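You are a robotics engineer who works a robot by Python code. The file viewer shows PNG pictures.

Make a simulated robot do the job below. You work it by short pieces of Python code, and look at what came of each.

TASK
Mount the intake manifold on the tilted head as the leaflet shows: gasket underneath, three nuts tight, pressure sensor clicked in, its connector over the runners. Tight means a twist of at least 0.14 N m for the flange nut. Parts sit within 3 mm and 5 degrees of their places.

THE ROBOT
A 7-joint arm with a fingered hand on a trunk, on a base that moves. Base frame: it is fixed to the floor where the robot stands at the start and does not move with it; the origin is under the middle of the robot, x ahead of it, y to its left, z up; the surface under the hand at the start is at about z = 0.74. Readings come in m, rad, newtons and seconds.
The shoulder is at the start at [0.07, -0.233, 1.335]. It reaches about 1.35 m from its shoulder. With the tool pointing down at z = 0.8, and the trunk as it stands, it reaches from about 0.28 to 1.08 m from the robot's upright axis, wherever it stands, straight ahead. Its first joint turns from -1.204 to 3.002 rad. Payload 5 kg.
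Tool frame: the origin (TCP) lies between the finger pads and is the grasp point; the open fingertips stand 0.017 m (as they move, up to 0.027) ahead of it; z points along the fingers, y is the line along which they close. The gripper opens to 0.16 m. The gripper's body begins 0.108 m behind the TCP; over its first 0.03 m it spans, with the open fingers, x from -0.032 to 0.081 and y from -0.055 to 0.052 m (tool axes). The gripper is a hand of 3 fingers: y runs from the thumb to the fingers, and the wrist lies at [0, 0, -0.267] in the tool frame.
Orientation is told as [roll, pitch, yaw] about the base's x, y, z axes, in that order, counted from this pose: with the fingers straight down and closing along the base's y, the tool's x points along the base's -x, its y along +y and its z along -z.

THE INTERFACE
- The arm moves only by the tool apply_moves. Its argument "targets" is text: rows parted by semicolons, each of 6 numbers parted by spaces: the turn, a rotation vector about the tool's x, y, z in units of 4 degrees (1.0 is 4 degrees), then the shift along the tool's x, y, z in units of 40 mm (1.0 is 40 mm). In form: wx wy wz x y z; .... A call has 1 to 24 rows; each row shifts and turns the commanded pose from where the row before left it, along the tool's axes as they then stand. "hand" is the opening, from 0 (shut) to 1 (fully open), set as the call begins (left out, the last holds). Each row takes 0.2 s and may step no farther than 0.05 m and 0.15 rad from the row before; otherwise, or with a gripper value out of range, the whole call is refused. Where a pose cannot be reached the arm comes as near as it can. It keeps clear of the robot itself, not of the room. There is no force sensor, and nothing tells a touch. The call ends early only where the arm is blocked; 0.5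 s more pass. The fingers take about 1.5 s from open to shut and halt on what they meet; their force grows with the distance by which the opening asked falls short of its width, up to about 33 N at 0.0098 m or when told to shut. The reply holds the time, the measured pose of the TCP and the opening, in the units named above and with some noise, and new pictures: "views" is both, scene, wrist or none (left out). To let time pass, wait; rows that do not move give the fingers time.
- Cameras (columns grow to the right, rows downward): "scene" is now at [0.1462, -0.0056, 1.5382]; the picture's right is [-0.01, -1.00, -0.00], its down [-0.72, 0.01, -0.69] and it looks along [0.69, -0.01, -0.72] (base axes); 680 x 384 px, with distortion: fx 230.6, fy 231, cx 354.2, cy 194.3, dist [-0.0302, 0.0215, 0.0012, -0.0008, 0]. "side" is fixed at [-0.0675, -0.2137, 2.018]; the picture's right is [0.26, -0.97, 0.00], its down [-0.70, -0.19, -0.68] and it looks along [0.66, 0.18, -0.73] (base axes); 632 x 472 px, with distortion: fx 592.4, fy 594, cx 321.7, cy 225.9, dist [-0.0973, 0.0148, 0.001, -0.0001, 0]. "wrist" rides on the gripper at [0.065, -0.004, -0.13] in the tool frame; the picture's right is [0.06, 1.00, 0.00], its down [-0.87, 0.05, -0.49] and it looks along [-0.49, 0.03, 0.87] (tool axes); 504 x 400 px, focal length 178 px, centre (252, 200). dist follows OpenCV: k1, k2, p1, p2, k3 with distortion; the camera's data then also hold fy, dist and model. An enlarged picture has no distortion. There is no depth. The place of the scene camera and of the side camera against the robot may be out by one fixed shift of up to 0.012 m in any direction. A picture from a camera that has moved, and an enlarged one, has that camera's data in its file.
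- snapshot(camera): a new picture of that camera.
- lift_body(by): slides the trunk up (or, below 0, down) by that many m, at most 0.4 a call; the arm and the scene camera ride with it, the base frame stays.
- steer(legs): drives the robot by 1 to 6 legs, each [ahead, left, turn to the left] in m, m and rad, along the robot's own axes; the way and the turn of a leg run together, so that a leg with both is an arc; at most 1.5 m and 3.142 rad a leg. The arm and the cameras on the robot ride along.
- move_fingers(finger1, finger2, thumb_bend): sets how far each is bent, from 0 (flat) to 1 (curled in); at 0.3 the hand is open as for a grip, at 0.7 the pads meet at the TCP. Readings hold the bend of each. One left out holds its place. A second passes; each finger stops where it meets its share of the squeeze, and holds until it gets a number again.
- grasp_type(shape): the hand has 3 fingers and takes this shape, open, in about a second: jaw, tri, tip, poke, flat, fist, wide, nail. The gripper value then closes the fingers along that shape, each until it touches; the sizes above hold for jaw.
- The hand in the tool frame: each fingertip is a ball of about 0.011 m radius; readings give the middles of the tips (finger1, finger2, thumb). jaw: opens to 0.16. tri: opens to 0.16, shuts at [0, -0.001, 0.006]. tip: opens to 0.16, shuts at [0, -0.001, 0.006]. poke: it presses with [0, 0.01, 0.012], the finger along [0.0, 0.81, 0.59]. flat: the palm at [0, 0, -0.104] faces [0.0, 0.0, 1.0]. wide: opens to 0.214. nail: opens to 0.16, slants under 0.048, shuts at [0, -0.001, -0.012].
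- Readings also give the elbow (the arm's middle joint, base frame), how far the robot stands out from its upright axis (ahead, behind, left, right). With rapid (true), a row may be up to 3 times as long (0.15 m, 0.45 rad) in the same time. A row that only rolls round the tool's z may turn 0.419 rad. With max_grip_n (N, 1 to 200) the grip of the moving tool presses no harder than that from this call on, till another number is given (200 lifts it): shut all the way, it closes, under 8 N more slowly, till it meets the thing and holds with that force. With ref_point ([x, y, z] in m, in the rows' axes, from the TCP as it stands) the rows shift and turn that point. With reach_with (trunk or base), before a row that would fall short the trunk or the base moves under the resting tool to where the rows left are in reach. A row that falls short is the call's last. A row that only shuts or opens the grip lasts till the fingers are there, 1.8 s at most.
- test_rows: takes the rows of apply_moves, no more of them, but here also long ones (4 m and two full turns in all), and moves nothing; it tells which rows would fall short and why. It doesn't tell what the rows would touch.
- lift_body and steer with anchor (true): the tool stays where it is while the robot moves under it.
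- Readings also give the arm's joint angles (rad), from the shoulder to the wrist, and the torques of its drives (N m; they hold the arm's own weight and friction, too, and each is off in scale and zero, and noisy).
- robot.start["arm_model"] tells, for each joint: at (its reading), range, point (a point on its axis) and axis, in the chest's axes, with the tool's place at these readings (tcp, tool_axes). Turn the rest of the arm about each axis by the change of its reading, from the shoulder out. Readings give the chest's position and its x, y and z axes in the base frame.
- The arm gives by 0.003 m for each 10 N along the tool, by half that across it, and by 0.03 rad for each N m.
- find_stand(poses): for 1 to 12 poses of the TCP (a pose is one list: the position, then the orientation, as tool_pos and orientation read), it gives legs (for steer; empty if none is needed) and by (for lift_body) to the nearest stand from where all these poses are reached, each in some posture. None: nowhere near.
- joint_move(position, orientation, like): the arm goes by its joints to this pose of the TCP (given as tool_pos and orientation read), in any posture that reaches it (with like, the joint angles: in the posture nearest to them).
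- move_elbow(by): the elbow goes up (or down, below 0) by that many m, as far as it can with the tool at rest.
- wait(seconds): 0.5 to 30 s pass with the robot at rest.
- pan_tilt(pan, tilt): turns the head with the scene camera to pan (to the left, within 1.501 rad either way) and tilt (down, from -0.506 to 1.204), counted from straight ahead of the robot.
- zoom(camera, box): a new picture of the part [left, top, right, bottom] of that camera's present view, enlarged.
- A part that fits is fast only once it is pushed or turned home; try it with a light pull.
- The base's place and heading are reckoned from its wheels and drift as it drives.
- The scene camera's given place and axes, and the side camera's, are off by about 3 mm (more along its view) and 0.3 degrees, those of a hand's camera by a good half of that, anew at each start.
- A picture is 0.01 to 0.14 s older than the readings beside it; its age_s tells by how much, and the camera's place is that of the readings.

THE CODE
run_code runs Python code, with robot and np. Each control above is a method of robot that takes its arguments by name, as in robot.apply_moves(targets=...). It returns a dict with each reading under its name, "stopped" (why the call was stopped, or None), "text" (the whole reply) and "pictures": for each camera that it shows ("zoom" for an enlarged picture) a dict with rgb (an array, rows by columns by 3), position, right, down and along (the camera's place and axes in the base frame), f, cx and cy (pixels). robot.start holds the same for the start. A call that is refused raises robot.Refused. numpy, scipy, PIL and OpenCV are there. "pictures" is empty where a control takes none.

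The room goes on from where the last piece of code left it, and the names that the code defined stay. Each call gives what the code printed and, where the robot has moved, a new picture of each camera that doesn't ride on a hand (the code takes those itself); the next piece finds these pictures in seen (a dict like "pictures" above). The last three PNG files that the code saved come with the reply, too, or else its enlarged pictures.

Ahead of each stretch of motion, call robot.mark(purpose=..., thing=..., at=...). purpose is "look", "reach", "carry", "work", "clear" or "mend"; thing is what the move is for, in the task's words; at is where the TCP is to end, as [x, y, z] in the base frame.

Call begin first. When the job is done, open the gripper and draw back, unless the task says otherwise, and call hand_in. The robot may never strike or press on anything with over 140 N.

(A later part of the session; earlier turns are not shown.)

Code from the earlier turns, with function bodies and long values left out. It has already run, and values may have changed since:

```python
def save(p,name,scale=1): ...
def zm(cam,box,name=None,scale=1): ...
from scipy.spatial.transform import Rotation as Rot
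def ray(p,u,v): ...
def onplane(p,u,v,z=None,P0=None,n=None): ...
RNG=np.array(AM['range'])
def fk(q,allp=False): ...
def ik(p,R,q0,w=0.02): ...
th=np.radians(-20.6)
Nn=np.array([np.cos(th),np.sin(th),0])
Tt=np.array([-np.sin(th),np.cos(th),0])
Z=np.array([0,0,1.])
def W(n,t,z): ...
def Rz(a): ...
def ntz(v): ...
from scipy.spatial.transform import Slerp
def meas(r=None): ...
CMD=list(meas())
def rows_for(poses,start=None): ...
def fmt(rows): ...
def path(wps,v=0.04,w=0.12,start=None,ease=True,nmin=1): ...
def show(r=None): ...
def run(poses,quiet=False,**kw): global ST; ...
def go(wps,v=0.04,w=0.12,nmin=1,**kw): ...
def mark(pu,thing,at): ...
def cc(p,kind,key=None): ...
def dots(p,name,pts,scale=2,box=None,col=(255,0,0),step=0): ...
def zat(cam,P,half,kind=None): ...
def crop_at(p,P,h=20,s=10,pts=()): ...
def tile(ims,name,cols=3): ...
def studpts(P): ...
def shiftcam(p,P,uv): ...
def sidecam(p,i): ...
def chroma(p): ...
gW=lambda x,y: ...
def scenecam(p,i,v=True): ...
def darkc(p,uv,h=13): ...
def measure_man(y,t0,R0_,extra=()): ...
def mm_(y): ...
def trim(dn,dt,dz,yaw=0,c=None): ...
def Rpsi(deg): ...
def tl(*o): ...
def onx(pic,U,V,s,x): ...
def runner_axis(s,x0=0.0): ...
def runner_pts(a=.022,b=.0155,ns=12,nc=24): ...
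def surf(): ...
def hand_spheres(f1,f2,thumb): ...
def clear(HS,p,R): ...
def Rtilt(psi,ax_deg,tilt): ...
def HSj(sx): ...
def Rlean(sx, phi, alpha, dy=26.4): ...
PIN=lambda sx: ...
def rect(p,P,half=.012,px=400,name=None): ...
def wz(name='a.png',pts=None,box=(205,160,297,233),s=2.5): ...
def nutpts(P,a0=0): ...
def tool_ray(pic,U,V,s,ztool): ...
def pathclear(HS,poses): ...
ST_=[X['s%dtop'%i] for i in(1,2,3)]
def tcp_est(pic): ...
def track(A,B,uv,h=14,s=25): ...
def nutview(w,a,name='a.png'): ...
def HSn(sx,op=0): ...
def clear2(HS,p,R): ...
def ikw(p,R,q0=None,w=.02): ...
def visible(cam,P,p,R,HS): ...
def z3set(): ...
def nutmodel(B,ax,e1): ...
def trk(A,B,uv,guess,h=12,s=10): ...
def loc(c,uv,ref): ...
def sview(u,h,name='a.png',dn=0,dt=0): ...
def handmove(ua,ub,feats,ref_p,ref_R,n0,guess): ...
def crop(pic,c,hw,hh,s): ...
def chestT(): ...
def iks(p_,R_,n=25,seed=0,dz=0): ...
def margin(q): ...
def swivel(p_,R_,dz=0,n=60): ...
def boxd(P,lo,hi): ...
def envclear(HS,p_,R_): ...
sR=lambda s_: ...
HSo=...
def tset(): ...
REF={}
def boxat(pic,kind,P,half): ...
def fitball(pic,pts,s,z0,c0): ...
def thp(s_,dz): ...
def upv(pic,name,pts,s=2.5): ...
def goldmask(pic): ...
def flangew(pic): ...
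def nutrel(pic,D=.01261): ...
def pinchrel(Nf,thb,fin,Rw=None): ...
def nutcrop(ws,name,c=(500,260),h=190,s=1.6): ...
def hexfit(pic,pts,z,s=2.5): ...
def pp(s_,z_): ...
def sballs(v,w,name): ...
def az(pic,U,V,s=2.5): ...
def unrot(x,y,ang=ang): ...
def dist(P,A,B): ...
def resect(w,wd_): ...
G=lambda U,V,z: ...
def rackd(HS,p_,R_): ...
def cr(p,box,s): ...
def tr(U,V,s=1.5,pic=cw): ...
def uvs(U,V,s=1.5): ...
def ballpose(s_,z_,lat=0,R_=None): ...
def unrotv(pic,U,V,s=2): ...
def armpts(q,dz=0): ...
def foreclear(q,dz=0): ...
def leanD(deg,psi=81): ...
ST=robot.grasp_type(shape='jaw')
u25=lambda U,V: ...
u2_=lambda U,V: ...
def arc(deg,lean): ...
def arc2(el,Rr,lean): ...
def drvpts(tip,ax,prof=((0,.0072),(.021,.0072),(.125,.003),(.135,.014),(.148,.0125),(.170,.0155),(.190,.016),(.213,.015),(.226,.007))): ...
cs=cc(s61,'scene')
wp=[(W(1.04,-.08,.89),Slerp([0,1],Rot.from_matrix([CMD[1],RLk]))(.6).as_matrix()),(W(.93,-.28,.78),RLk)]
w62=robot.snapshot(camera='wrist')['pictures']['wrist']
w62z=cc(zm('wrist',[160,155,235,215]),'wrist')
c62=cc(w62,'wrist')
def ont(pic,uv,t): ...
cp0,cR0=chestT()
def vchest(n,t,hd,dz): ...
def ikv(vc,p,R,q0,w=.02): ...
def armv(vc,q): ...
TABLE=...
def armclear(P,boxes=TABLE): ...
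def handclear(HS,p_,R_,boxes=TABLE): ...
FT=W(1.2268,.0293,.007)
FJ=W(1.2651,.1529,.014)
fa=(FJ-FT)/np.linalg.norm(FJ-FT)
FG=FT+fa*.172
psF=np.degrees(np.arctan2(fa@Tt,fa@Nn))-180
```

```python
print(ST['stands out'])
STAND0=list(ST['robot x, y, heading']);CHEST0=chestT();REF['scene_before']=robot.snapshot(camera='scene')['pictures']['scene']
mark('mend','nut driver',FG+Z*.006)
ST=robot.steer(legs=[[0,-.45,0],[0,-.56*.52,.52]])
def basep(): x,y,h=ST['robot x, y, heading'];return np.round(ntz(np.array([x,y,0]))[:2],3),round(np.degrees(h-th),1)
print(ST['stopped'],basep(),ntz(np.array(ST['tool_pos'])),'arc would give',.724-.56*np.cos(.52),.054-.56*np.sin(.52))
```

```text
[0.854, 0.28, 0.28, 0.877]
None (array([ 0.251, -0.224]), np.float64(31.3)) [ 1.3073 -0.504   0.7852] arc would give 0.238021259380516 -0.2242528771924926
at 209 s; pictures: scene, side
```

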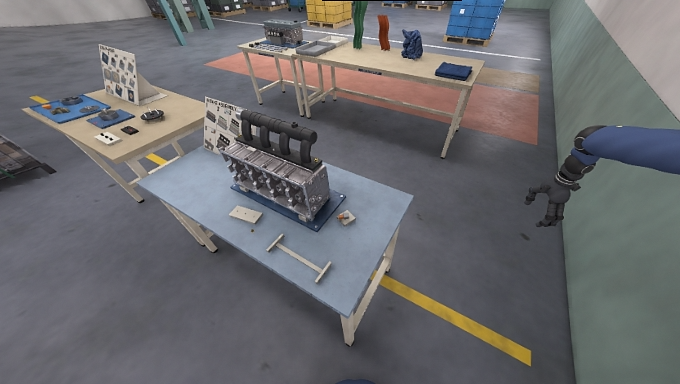

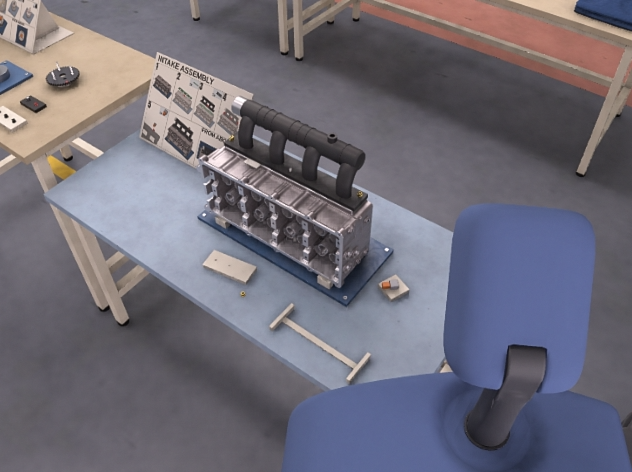

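```python
ST=robot.steer(legs=[[0,-.574,1.025],[0,-.30,0]])
print(ST['stopped'],basep(),ntz(np.array(ST['tool_pos'])))
s63=ST['pictures']['scene'];save(s63,'a.png',2)
```

```text
None (array([ 1.02 , -0.512]), np.float64(87.5)) [1.8413 0.2112 0.7852]
at 216 s; pictures: scene, side, a.png
```

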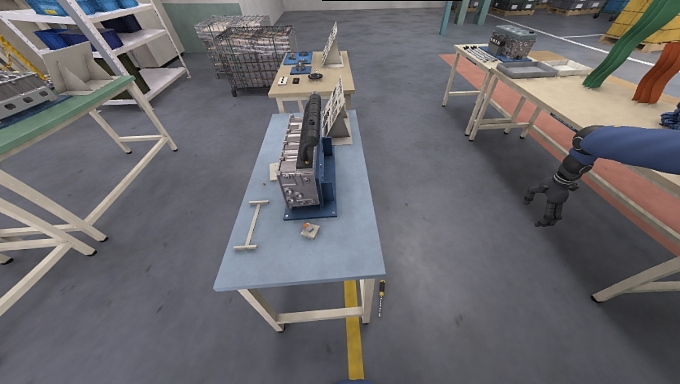

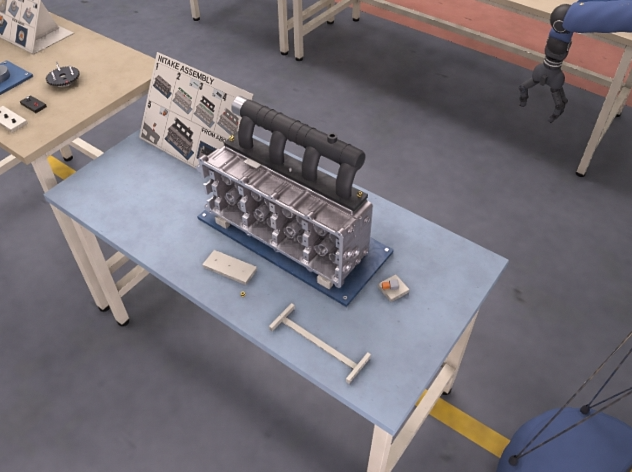

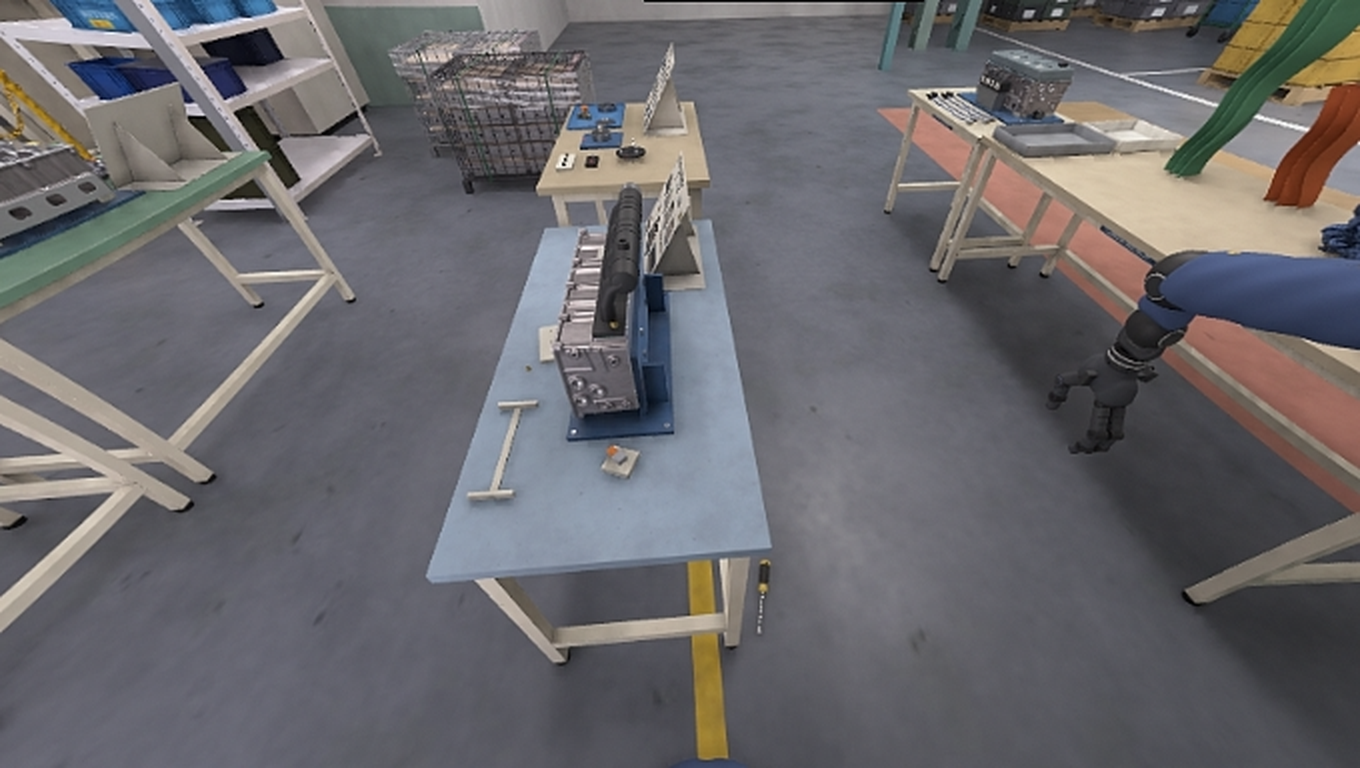

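```python
c63=cc(s63,'scene')
print('corners',[ntz(onplane(c63,u/2-.25,v/2-.25,z=.7395)) for u,v in((427,577),(771,546))],'leg',ntz(onplane(c63,731/2-.25,645/2-.25,z=.005)))
z63=cc(zm('scene',[340,275,424,322]),'scene');save(z63,'a.png',1.5)
print(ST['joint angles'],ntz(np.array(ST['chest position'])))
```

```text
corners [array([ 0.548 , -0.013 ,  0.7395]), array([1.1637, 0.0067, 0.7395])] leg [1.1117 0.0379 0.005 ]
[1.58, 1.072, -2.087, 1.101, -1.105, 0.218, -1.475] [ 1.0294 -0.5084  1.343 ]
at 216 s; pictures: a.png
```

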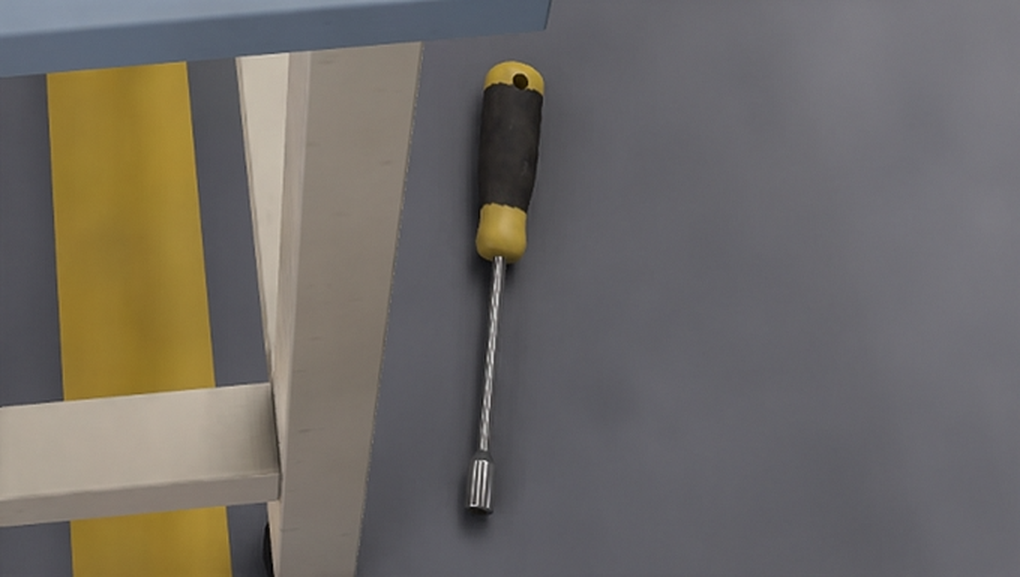

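```python
FT=onplane(z63,*uvs(479,512),z=.007);FH=onplane(z63,*uvs(511,130),z=.016);fa=(FH-FT)/np.linalg.norm(FH-FT);FG=FT+fa*.174;psF=np.degrees(np.arctan2(fa@Tt,fa@Nn))-180;print(ntz(FT),ntz(FH),ntz(FG),psF)
mark('mend','nut driver',FG+Z*.006)
ST=robot.lift_body(by=-.4);CMD[0],CMD[1]=meas();show()
RFp=Rpsi(psF);sl_=Slerp([0,1],Rot.from_matrix([CMD[1],RFp]))
wp=[(W(1.55,.23,.27),sl_(.55).as_matrix()),(W(1.33,.225,.16),sl_(.95).as_matrix()),(FG+Z*.10+Nn*.005,RFp)]
q=np.array(ST['joint angles'])
for p_,R_ in path(wp+[(FG+Z*.006,RFp)]): q,e=ikw(p_,R_,q);print(ntz(p_),np.round(q,2),round(e,3),armclear(armpts(q)),handclear(HSo,p_,R_))
print(robot.test_rows(targets=fmt(rows_for(path(wp+[(FG+Z*.006,RFp)]))))['text'])
```

```text
[1.202  0.0615 0.007 ] [1.2448 0.2507 0.016 ] [1.2404 0.231  0.0151] -102.76222944702357
t 221.5 stopped None ntz [1.8402 0.2105 0.3857] err mm [0. 0. 0.] rot mrad [0. 0. 0.] w 0.0948
  q [1.58, 1.066, -2.096, 1.089, -1.1, 0.227, -1.478] tq [38.82, -0.3, 20.06, 0.37, 0.32, -0.55, 0.39] 
  tips [[0.0145, 0.0581, 0.0057], [-0.0152, 0.0579, 0.0075], [-0.0001, -0.0606, 0.0053]] bend [0.46, 0.46, 0.47]
[1.8197 0.2128 0.3786] [ 1.56  1.05 -2.1   1.1  -1.08  0.23 -1.5 ] 0.0 372 592
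[1.7826 0.2166 0.3652] [ 1.56  1.04 -2.1   1.17 -1.06  0.19 -1.52] 0.0 370 556
[1.7457 0.22   0.3513] [ 1.55  1.02 -2.11  1.23 -1.04  0.17 -1.55] 0.0 368 521
[1.709  0.2229 0.3371] [ 1.54  1.   -2.12  1.27 -1.02  0.14 -1.58] 0.0 364 486
[1.6724 0.2253 0.3224] [ 1.53  0.98 -2.12  1.32 -0.99  0.11 -1.62] 0.0 358 452
[1.6361 0.2273 0.3074] [ 1.51  0.94 -2.13  1.35 -0.97  0.09 -1.65] 0.0 352 420
[1.5999 0.2288 0.2919] [ 1.5   0.91 -2.14  1.38 -0.95  0.07 -1.69] 0.0 345 380
[1.5639 0.2297 0.2762] [ 1.48  0.87 -2.15  1.4  -0.93  0.04 -1.73] 0.0 336 336
[1.5282 0.2301 0.26  ] [ 1.47  0.83 -2.16  1.42 -0.91  0.02 -1.77] 0.0 321 293
[1.4926 0.2294 0.2432] [ 1.45  0.79 -2.17  1.43 -0.89  0.   -1.81] 0.0 295 252
[1.4572 0.228  0.2257] [ 1.43  0.74 -2.18  1.43 -0.87 -0.02 -1.85] 0.0 270 211
[1.422  0.2264 0.2078] [ 1.41  0.7  -2.18  1.43 -0.85 -0.03 -1.89] 0.0 246 172
[1.3869 0.2252 0.1896] [ 1.39  0.64 -2.2   1.43 -0.83 -0.05 -1.93] 0.0 224 133
[1.3519 0.2247 0.1714] [ 1.37  0.59 -2.21  1.41 -0.81 -0.06 -1.98] 0.0 202 97
[1.3155 0.2256 0.1536] [ 1.35  0.53 -2.21  1.38 -0.8  -0.07 -2.01] 0.0 179 62
[1.2719 0.2288 0.137 ] [ 1.32  0.46 -2.2   1.35 -0.8  -0.07 -2.  ] 0.0 145 27
[1.2457 0.231  0.1166] [ 1.29  0.41 -2.21  1.3  -0.79 -0.07 -2.01] 0.0 113 9
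[1.2423 0.231  0.0854] [ 1.25  0.38 -2.21  1.23 -0.76 -0.06 -2.03] 0.0 86 21
[1.2406 0.231  0.0428] [ 1.19  0.34 -2.22  1.13 -0.73 -0.04 -2.06] 0.0 55 21
[1.2404 0.231  0.0211] [ 1.16  0.32 -2.23  1.07 -0.71 -0.02 -2.08] 0.0 44 27
every row is in reach
fingertips at the last pose, as now bent (base frame): [[1.302, -0.24, 0.013], [1.286, -0.265, 0.012], [1.195, -0.187, 0.014]]
at 222 s; pictures: scene, side
```

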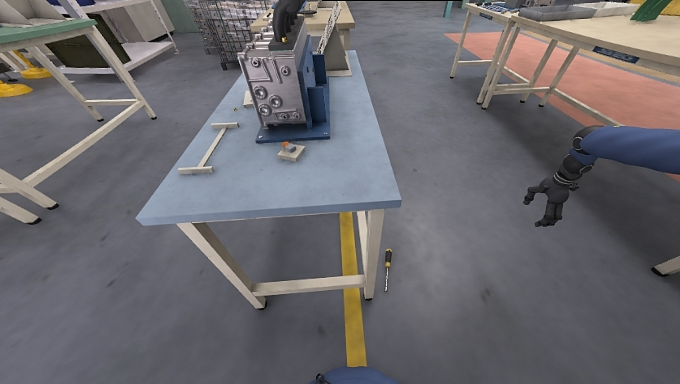

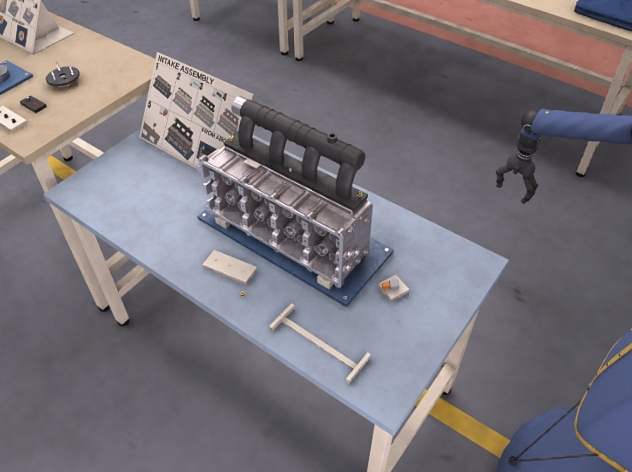

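```python
wp=[(W(1.55,.23,.26),sl_(.55).as_matrix()),(W(1.32,.228,.135),sl_(.97).as_matrix()),(FG+Z*.066,RFp)]
go(wp,v=.045,hand=.38)
w64=cc(zm('wrist',[120,90,384,300]),'wrist');dots(w64,'a.png',drvpts(FT,fa),2.5)
print(armclear(armpts(np.array(ST['joint angles']))))
```

```text
t 225.3 stopped None ntz [1.2396 0.2303 0.0802] err mm [-0.74 -0.75 -0.86] rot mrad [ 2.3 -3.6 -4.9] w 0.0604
  q [1.218, 0.401, -2.138, 1.239, -0.808, -0.11, -2.063] tq [49.98, 3.29, 17.55, 5.9, 0.29, -0.55, 0.31] 
  tips [[0.0152, 0.0402, 0.0056], [-0.0148, 0.0412, 0.0061], [0.0001, -0.0418, 0.0053]] bend [0.55, 0.55, 0.55]
82
at 225 s; pictures: scene, side, a.png
```

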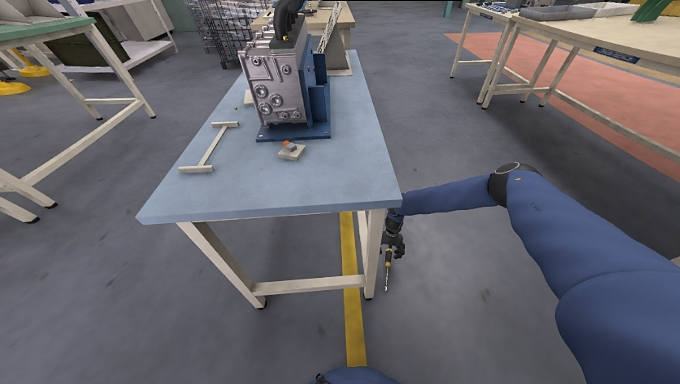

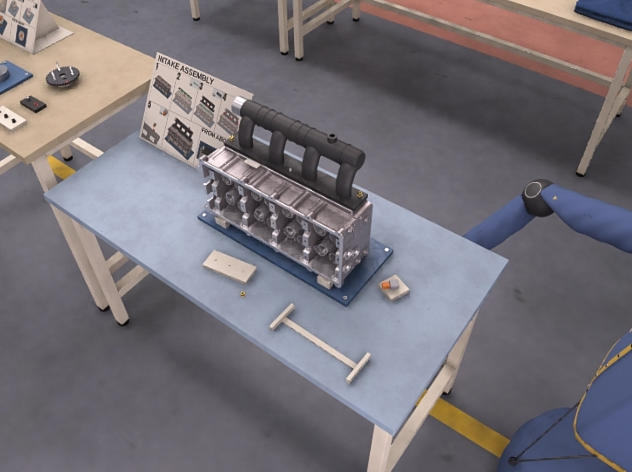

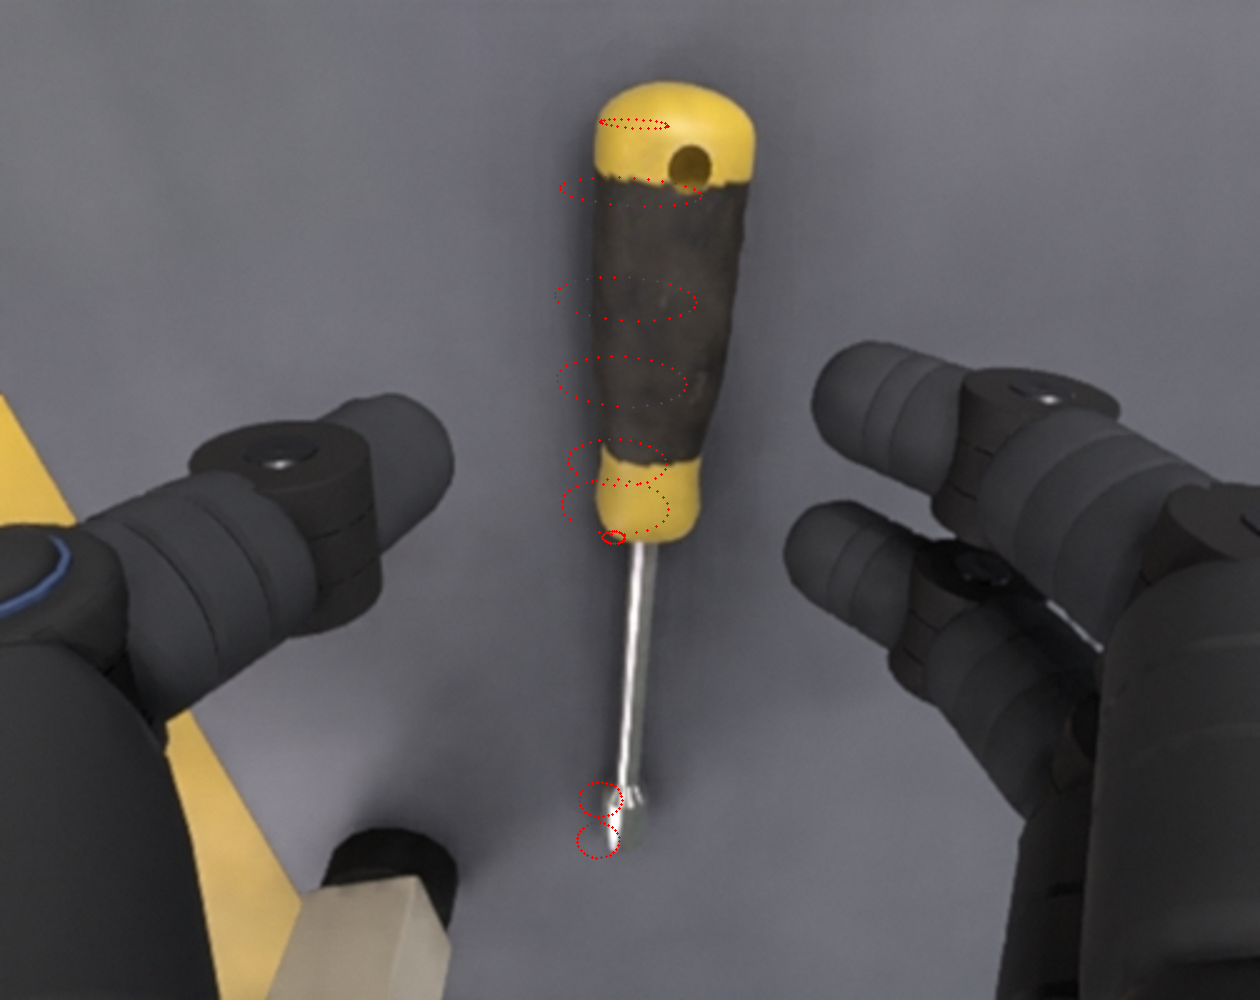

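```python
FT=onplane(w64,*u25(623,838),z=.0072);FE=onplane(w64,*u25(672,88),z=.0185);FJ=onplane(w64,*u25(646,530),z=.0135)
print(ntz(FT),ntz(FE),np.linalg.norm(FE-FT),np.linalg.norm(FJ-FT))
fa=(FE-FT)/np.linalg.norm(FE-FT);psF=np.degrees(np.arctan2(fa@Tt,fa@Nn))-180;FG=FE-fa*.050;print(ntz(FG),psF)
dots(w64,'a.png',drvpts(FE-fa*.228,fa),2.5)
e1f=np.cross(Z,fa);e1f/=np.linalg.norm(e1f)
RFp=Rot.from_rotvec(-e1f*np.arcsin(fa[2])).as_matrix()@Rpsi(psF);print(RFp[:,0]@fa)
PF=FG-RFp[:,2]*.0058-Z*.0005+RFp[:,1]*.0005
go([(PF+Z*.03,RFp),(PF,RFp)],v=.016)
w65=cc(zm('wrist',[150,90,354,252]),'wrist');save(w65,'b.png',2.5);s65=zat('scene',FG,20);save(s65,'c.png',1.5)
```

```text
[1.2105 0.0614 0.0072] [1.2603 0.2869 0.0185] 0.23123845619292857 0.12643625081456722
[1.2496 0.2381 0.0161] -102.44587305755627
1.0
t 227.5 stopped None ntz [1.2526 0.2375 0.0194] err mm [ 2.64 -0.23 -1.95] rot mrad [ 0.7 -2.2  0.5] w 0.0605
  q [1.14, 0.365, -2.161, 1.115, -0.712, -0.124, -2.126] tq [47.33, 4.54, 15.72, 4.2, 0.05, -0.77, 0.45] 
  tips [[0.0152, 0.0402, 0.0056], [-0.015, 0.0398, 0.0058], [0.0001, -0.0418, 0.0053]] bend [0.55, 0.55, 0.55]
at 227 s; pictures: scene, side, a.png, b.png, c.png
```

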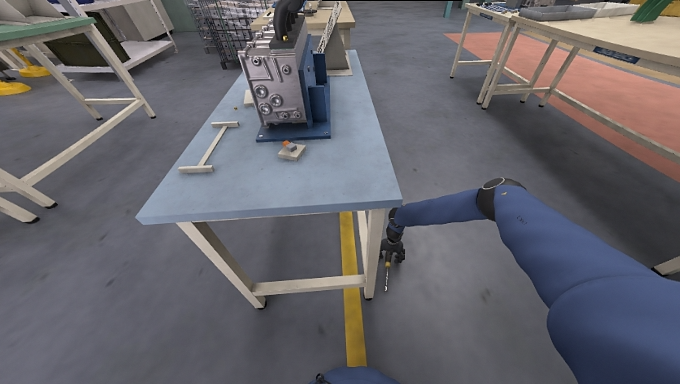

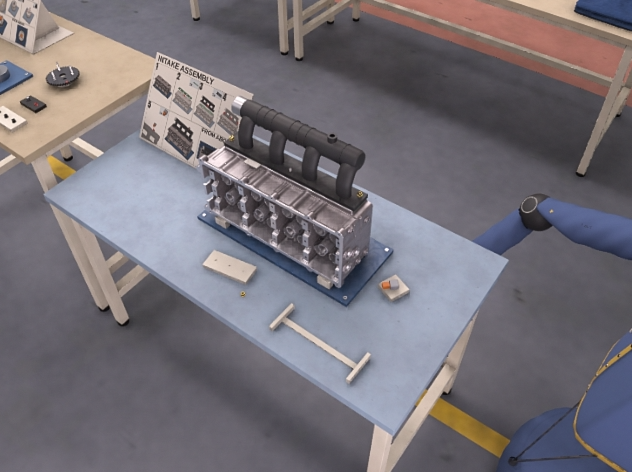

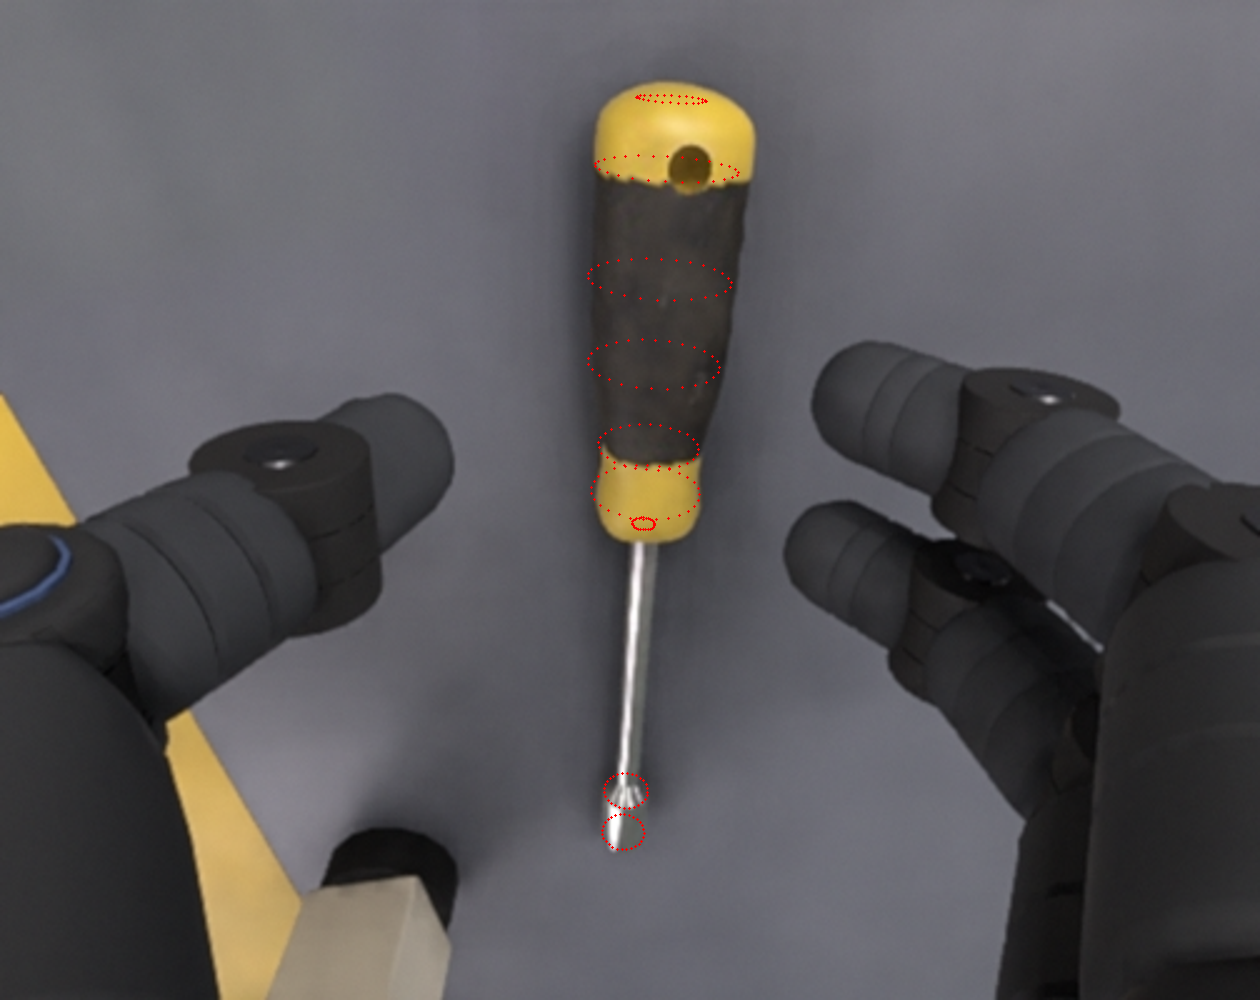

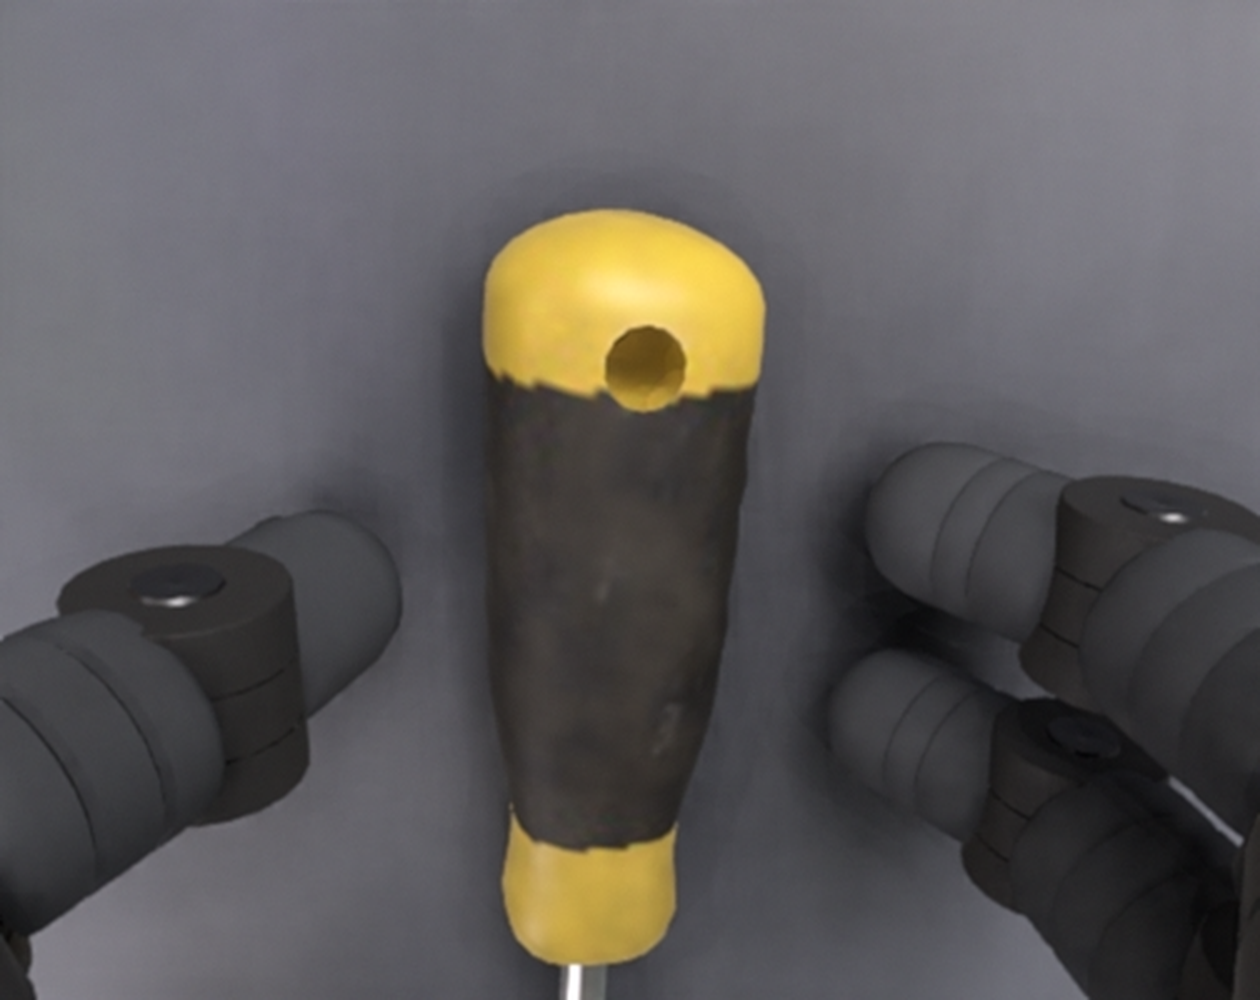

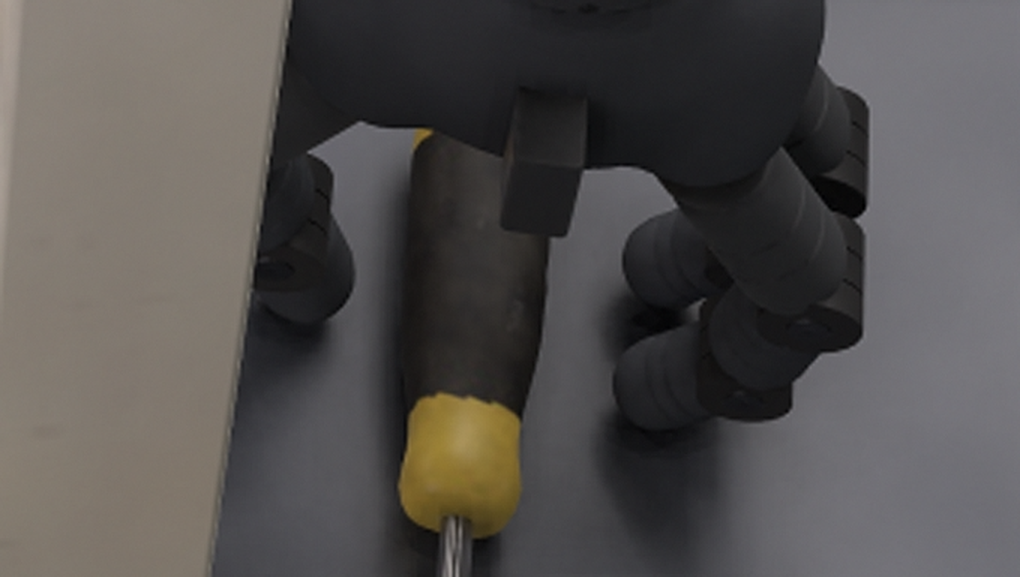

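```python
PF2=PF-RFp[:,1]*.0022+Z*.0006
run([(PF2,RFp),(PF2,RFp)],hand=0,max_grip_n=20)
w66=cc(zm('wrist',[140,100,364,330]),'wrist');save(w66,'a.png',2.5)
```

```text
t 228.4 stopped None ntz [1.2505 0.2377 0.0203] err mm [ 2.69 -0.53 -1.65] rot mrad [ 0.7 -2.2  0.5] w 0.0403
  q [1.14, 0.363, -2.161, 1.115, -0.714, -0.124, -2.126] tq [47.86, 5.32, 15.88, 6.05, 0.27, -0.74, 0.41] 
  tips [[0.0153, 0.0313, 0.0058], [-0.0149, 0.0311, 0.0062], [-0.0001, -0.0312, 0.0049]] bend [0.6, 0.6, 0.6]
at 228 s; pictures: scene, side, a.png
```

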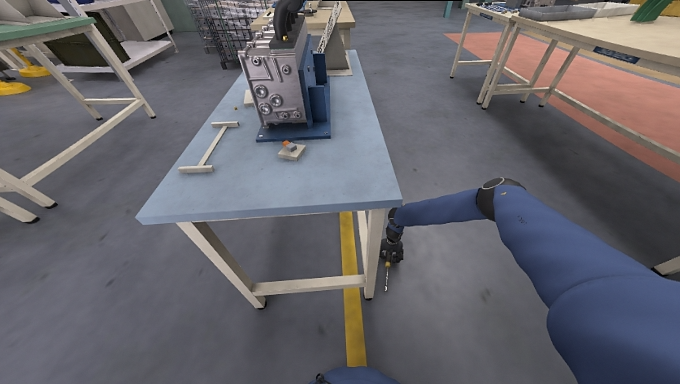

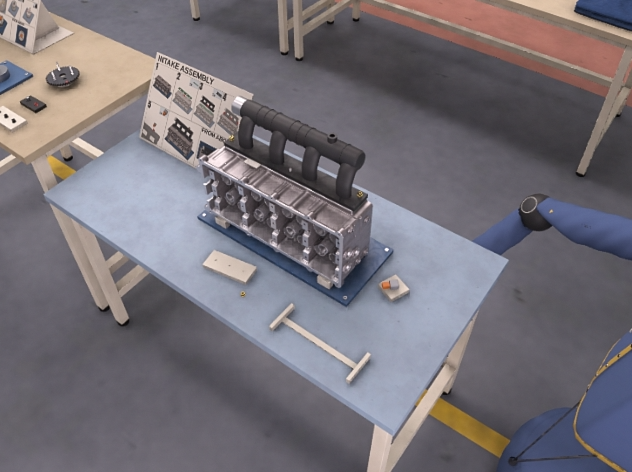

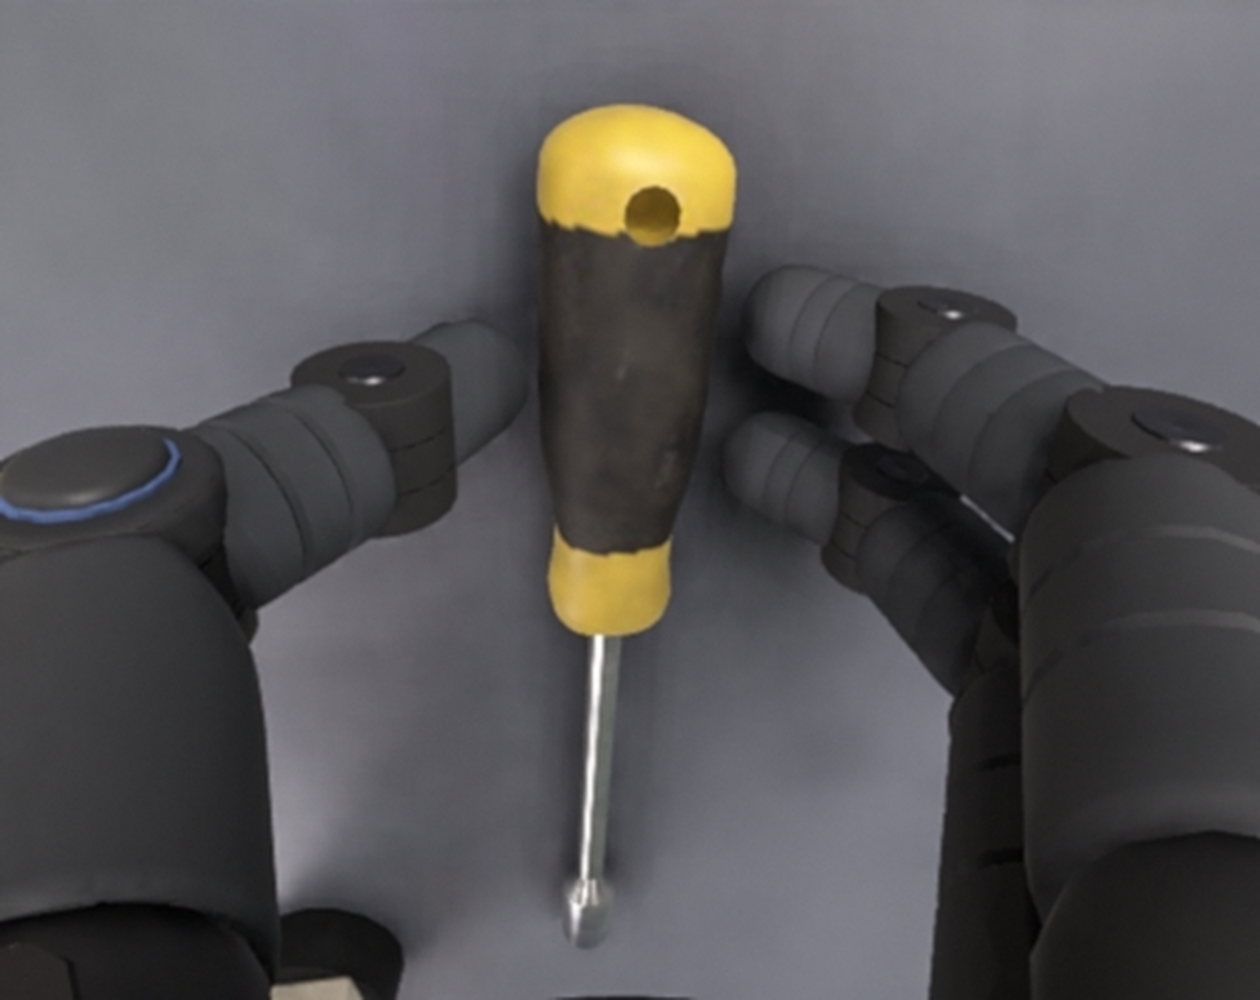

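```python
w67=cc(zm('wrist',[140,100,364,330]),'wrist');save(w67,'a.png',2.5)
def Rhor(hd,beta=0):
    a=np.radians(hd);z=Nn*np.cos(a)+Tt*np.sin(a);y=np.cross(z,Z);b=np.radians(beta)
    x=Z*np.cos(b)-y*np.sin(b);return np.c_[x,np.cross(z,x),z]
bp,bh=basep();fw=np.array([np.cos(np.radians(bh)),np.sin(np.radians(bh))]);rt=np.array([fw[1],-fw[0]])
c_=bp+fw*.47+rt*.25;PCy=W(c_[0],c_[1],.60);RCy=Rhor(bh+90);print(ntz(PCy))
sl_=Slerp([0,1],Rot.from_matrix([RFp,RCy]))
wpU=[(PF2+Z*.04+Nn*.004,RFp),(PF2+Z*.16+Nn*.06-Tt*.01,sl_(.12).as_matrix()),(W(1.36,.11,.42),sl_(.6).as_matrix()),(PCy,RCy)]
TABLE2=[((lo[0]-.024,lo[1]+.03,lo[2]),(hi[0]-.024,hi[1]+.03,hi[2])) for lo,hi in TABLE]
DS=np.array([[x,0,.006,.016 if x>-.056 else .007] for x in np.linspace(-.178,.04,20)]);HD=np.vstack([hand_spheres([(26,6),(44,-14),(58,-55),(42,-105)],[(26,6),(44,-14),(58,-55),(42,-105)],[(27,5),(40,-19),(58,-55),(42,-105)]),DS])
q=np.array(ST['joint angles']);ps=path(wpU)
for p_,R_ in ps: q,e=ikw(p_,R_,q);print(ntz(p_),np.round(q,2),round(e,3),armclear(armpts(q),TABLE2),handclear(HD,p_,R_,TABLE2),'tip',np.round(ntz(p_-R_[:,0]*.178),2))
print(robot.test_rows(targets=fmt(rows_for(ps)))['text'])
qC=q.copy()
for bn,bt in((.164,.72),(.12,.72)):
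  vc=vchest(bn,bt,0,0);q=qC.copy();print(bn,bt)
  for nm_,tip,b in[('nut',W(.658,.498,.741),0),('nut',W(.658,.498,.741),40),('nut',W(.658,.498,.745),80),('nut',W(.658,.498,.80),100),('mid',W(.72,.50,1.02),100),('stud',ST_[1],80),('stud',ST_[1],40),('stud',ST_[1],0)]:
    R_=Rhor(90,b);p_=tip-R_@np.array([-.178,0,.006]);q,e=ikv(vc,p_,R_,q);print('  ',nm_,b,np.round(q,2),round(e,3),round(margin(q),2),np.round(ntz(armv(vc,q)[3]),2),armclear(armv(vc,q)),handclear(HD[:-20],p_,R_))
```

```text
[ 1.2895 -0.0529  0.6   ]
[1.2494 0.2383 0.0434] [ 1.17  0.38 -2.15  1.16 -0.73 -0.12 -2.11] 0.0 81 52 tip [1.21 0.06 0.03]
[1.2569 0.2382 0.0807] [ 1.22  0.44 -2.15  1.27 -0.73 -0.15 -2.12] 0.0 112 63 tip [1.22 0.06 0.07]
[1.2754 0.2374 0.1171] [ 1.27  0.53 -2.16  1.38 -0.68 -0.18 -2.17] 0.0 156 70 tip [1.25 0.06 0.1 ]
[1.2962 0.2344 0.1519] [ 1.31  0.61 -2.17  1.48 -0.63 -0.2  -2.24] 0.0 174 92 tip [1.28 0.06 0.13]
[1.3082 0.2276 0.184 ] [ 1.35  0.69 -2.17  1.57 -0.58 -0.22 -2.31] 0.0 186 107 tip [1.3  0.05 0.15]
[1.3136 0.2178 0.2139] [ 1.38  0.78 -2.18  1.67 -0.49 -0.24 -2.43] 0.0 199 119 tip [1.31 0.05 0.17]
[1.3193 0.2067 0.2423] [ 1.4   0.86 -2.19  1.74 -0.4  -0.23 -2.55] 0.0 217 138 tip [1.33 0.04 0.18]
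[1.3251 0.1945 0.2696] [ 1.41  0.94 -2.2   1.8  -0.31 -0.2  -2.68] 0.0 239 153 tip [1.34 0.03 0.2 ]
[1.331  0.1814 0.296 ] [ 1.42  1.02 -2.21  1.85 -0.24 -0.15 -2.8 ] 0.0 263 163 tip [1.35 0.03 0.21]
[1.337  0.1676 0.3217] [ 1.43  1.09 -2.21  1.89 -0.17 -0.08 -2.93] 0.0 288 169 tip [1.37 0.02 0.23]
[1.343  0.1532 0.3468] [ 1.56  1.1  -2.41  1.92 -0.01  0.   -2.99] 0.0 309 178 tip [1.38 0.02 0.24]
[1.3489 0.1386 0.3717] [ 1.67  1.1  -2.56  1.92  0.09  0.1  -2.99] 0.184 324 185 tip [1.39 0.01 0.25]
[1.3547 0.1238 0.3965] [ 1.69  1.14 -2.56  1.92  0.11  0.22 -2.99] 0.451 340 189 tip [1.39 0.01 0.27]
[1.3603 0.1091 0.4215] [ 1.68  1.17 -2.56  1.88  0.19  0.38 -2.99] 0.687 367 194 tip [1.4  0.01 0.28]
[1.3626 0.0931 0.4464] [ 1.62  1.18 -2.56  1.81  0.37  0.58 -2.99] 0.863 406 197 tip [1.4 0.  0.3]
[1.3596 0.0746 0.471 ] [ 1.55  1.17 -2.56  1.74  0.58  0.75 -2.99] 0.963 420 195 tip [ 1.4  -0.    0.31]
[1.3523 0.0542 0.4954] [ 1.51  1.17 -2.56  1.71  0.75  0.87 -2.99] 1.016 419 188 tip [ 1.39 -0.01  0.33]
[1.3416 0.032  0.5194] [ 1.48  1.16 -2.56  1.7   0.89  0.96 -2.99] 1.049 418 178 tip [ 1.37 -0.01  0.35]
[1.3282 0.0084 0.5431] [ 1.46  1.15 -2.56  1.71  1.01  1.03 -2.99] 1.077 417 160 tip [ 1.35 -0.02  0.37]
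[ 1.313  -0.0161  0.5665] [ 1.45  1.14 -2.56  1.73  1.11  1.1  -2.99] 1.103 415 137 tip [ 1.33 -0.04  0.39]
[ 1.2968 -0.0414  0.5897] [ 1.44  1.13 -2.56  1.75  1.2   1.16 -2.99] 1.131 411 120 tip [ 1.3  -0.05  0.41]
[ 1.2895 -0.0529  0.6   ] [ 1.44  1.12 -2.56  1.77  1.24  1.19 -2.99] 1.143 402 116 tip [ 1.29 -0.05  0.42]
would fall short: row 12, 13, 14, 15, 16, 17, 18, 19, 20, 21 (row 12: joint 3, 7 at its end (1 is at the shoulder); short by 0.011 m and 0.052 rad; another posture of the arm reaches the last pose; with reach_with the robot looks for a place from which the rows are in reach)
fingertips at the last pose, as now bent (base frame): [[1.195, -0.478, 0.612], [1.195, -0.478, 0.582], [1.175, -0.528, 0.597]]
0.164 0.72
   nut 0 [ 1.3   0.97 -2.56  1.61  1.36  1.1  -2.99] 0.995 0.01 [0.54 0.04 1.22] 19 41
   nut 40 [-0.02  0.84 -0.7   1.51  1.46  2.   -2.99] 1.657 0.01 [0.25 0.09 0.94] -42 91
   nut 80 [-0.24  0.66 -0.38  1.55  1.46  2.   -2.99] 2.773 0.01 [0.16 0.15 0.89] -38 42
   nut 100 [-0.3   0.56 -0.18  1.64  1.46  2.   -2.99] 3.493 0.01 [0.12 0.2  0.87] -25 45
   mid 100 [-0.15  0.65 -0.06  1.89  1.46  2.   -2.99] 2.606 0.01 [0.2  0.15 0.89] 111 172
   stud 80 [ 0.41  0.77 -0.63  1.5   1.46  2.   -2.99] 1.86 0.01 [0.43 0.12 0.97] 7 15
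   stud 40 [ 0.68  0.79 -0.79  1.43  1.46  2.   -2.42] 1.646 0.01 [0.51 0.11 1.04] 51 52
   stud 0 [ 1.96  1.02 -2.56  1.76  0.79  0.9  -2.99] 0.025 0.01 [0.53 0.02 1.43] 51 4
0.12 0.72
   nut 0 [ 1.35  0.95 -2.56  1.58  1.32  1.07 -2.99] 0.827 0.01 [0.51 0.05 1.23] 22 41
   nut 40 [ 0.09  0.82 -0.76  1.44  1.46  2.   -2.98] 1.581 0.01 [0.25 0.1  0.94] -35 91
   nut 80 [-0.14  0.67 -0.44  1.49  1.46  2.   -2.99] 2.674 0.01 [0.16 0.15 0.89] -41 42
   nut 100 [-0.2   0.58 -0.25  1.58  1.46  2.   -2.99] 3.414 0.01 [0.13 0.19 0.87] -29 45
   mid 100 [-0.03  0.68 -0.17  1.8   1.46  2.   -2.99] 2.566 0.01 [0.21 0.14 0.9 ] 100 172
   stud 80 [ 0.51  0.75 -0.7   1.41  1.46  2.   -2.99] 1.76 0.01 [0.42 0.13 0.98] 1 15
   stud 40 [ 0.76  0.76 -0.85  1.33  1.46  2.   -2.44] 1.514 0.01 [0.5  0.12 1.05] 52 52
   stud 0 [ 1.83  1.02 -2.35  1.67  0.69  0.95 -2.99] 0.001 0.01 [0.5  0.03 1.4 ] 52 4
at 229 s; pictures: scene, side, a.png
```

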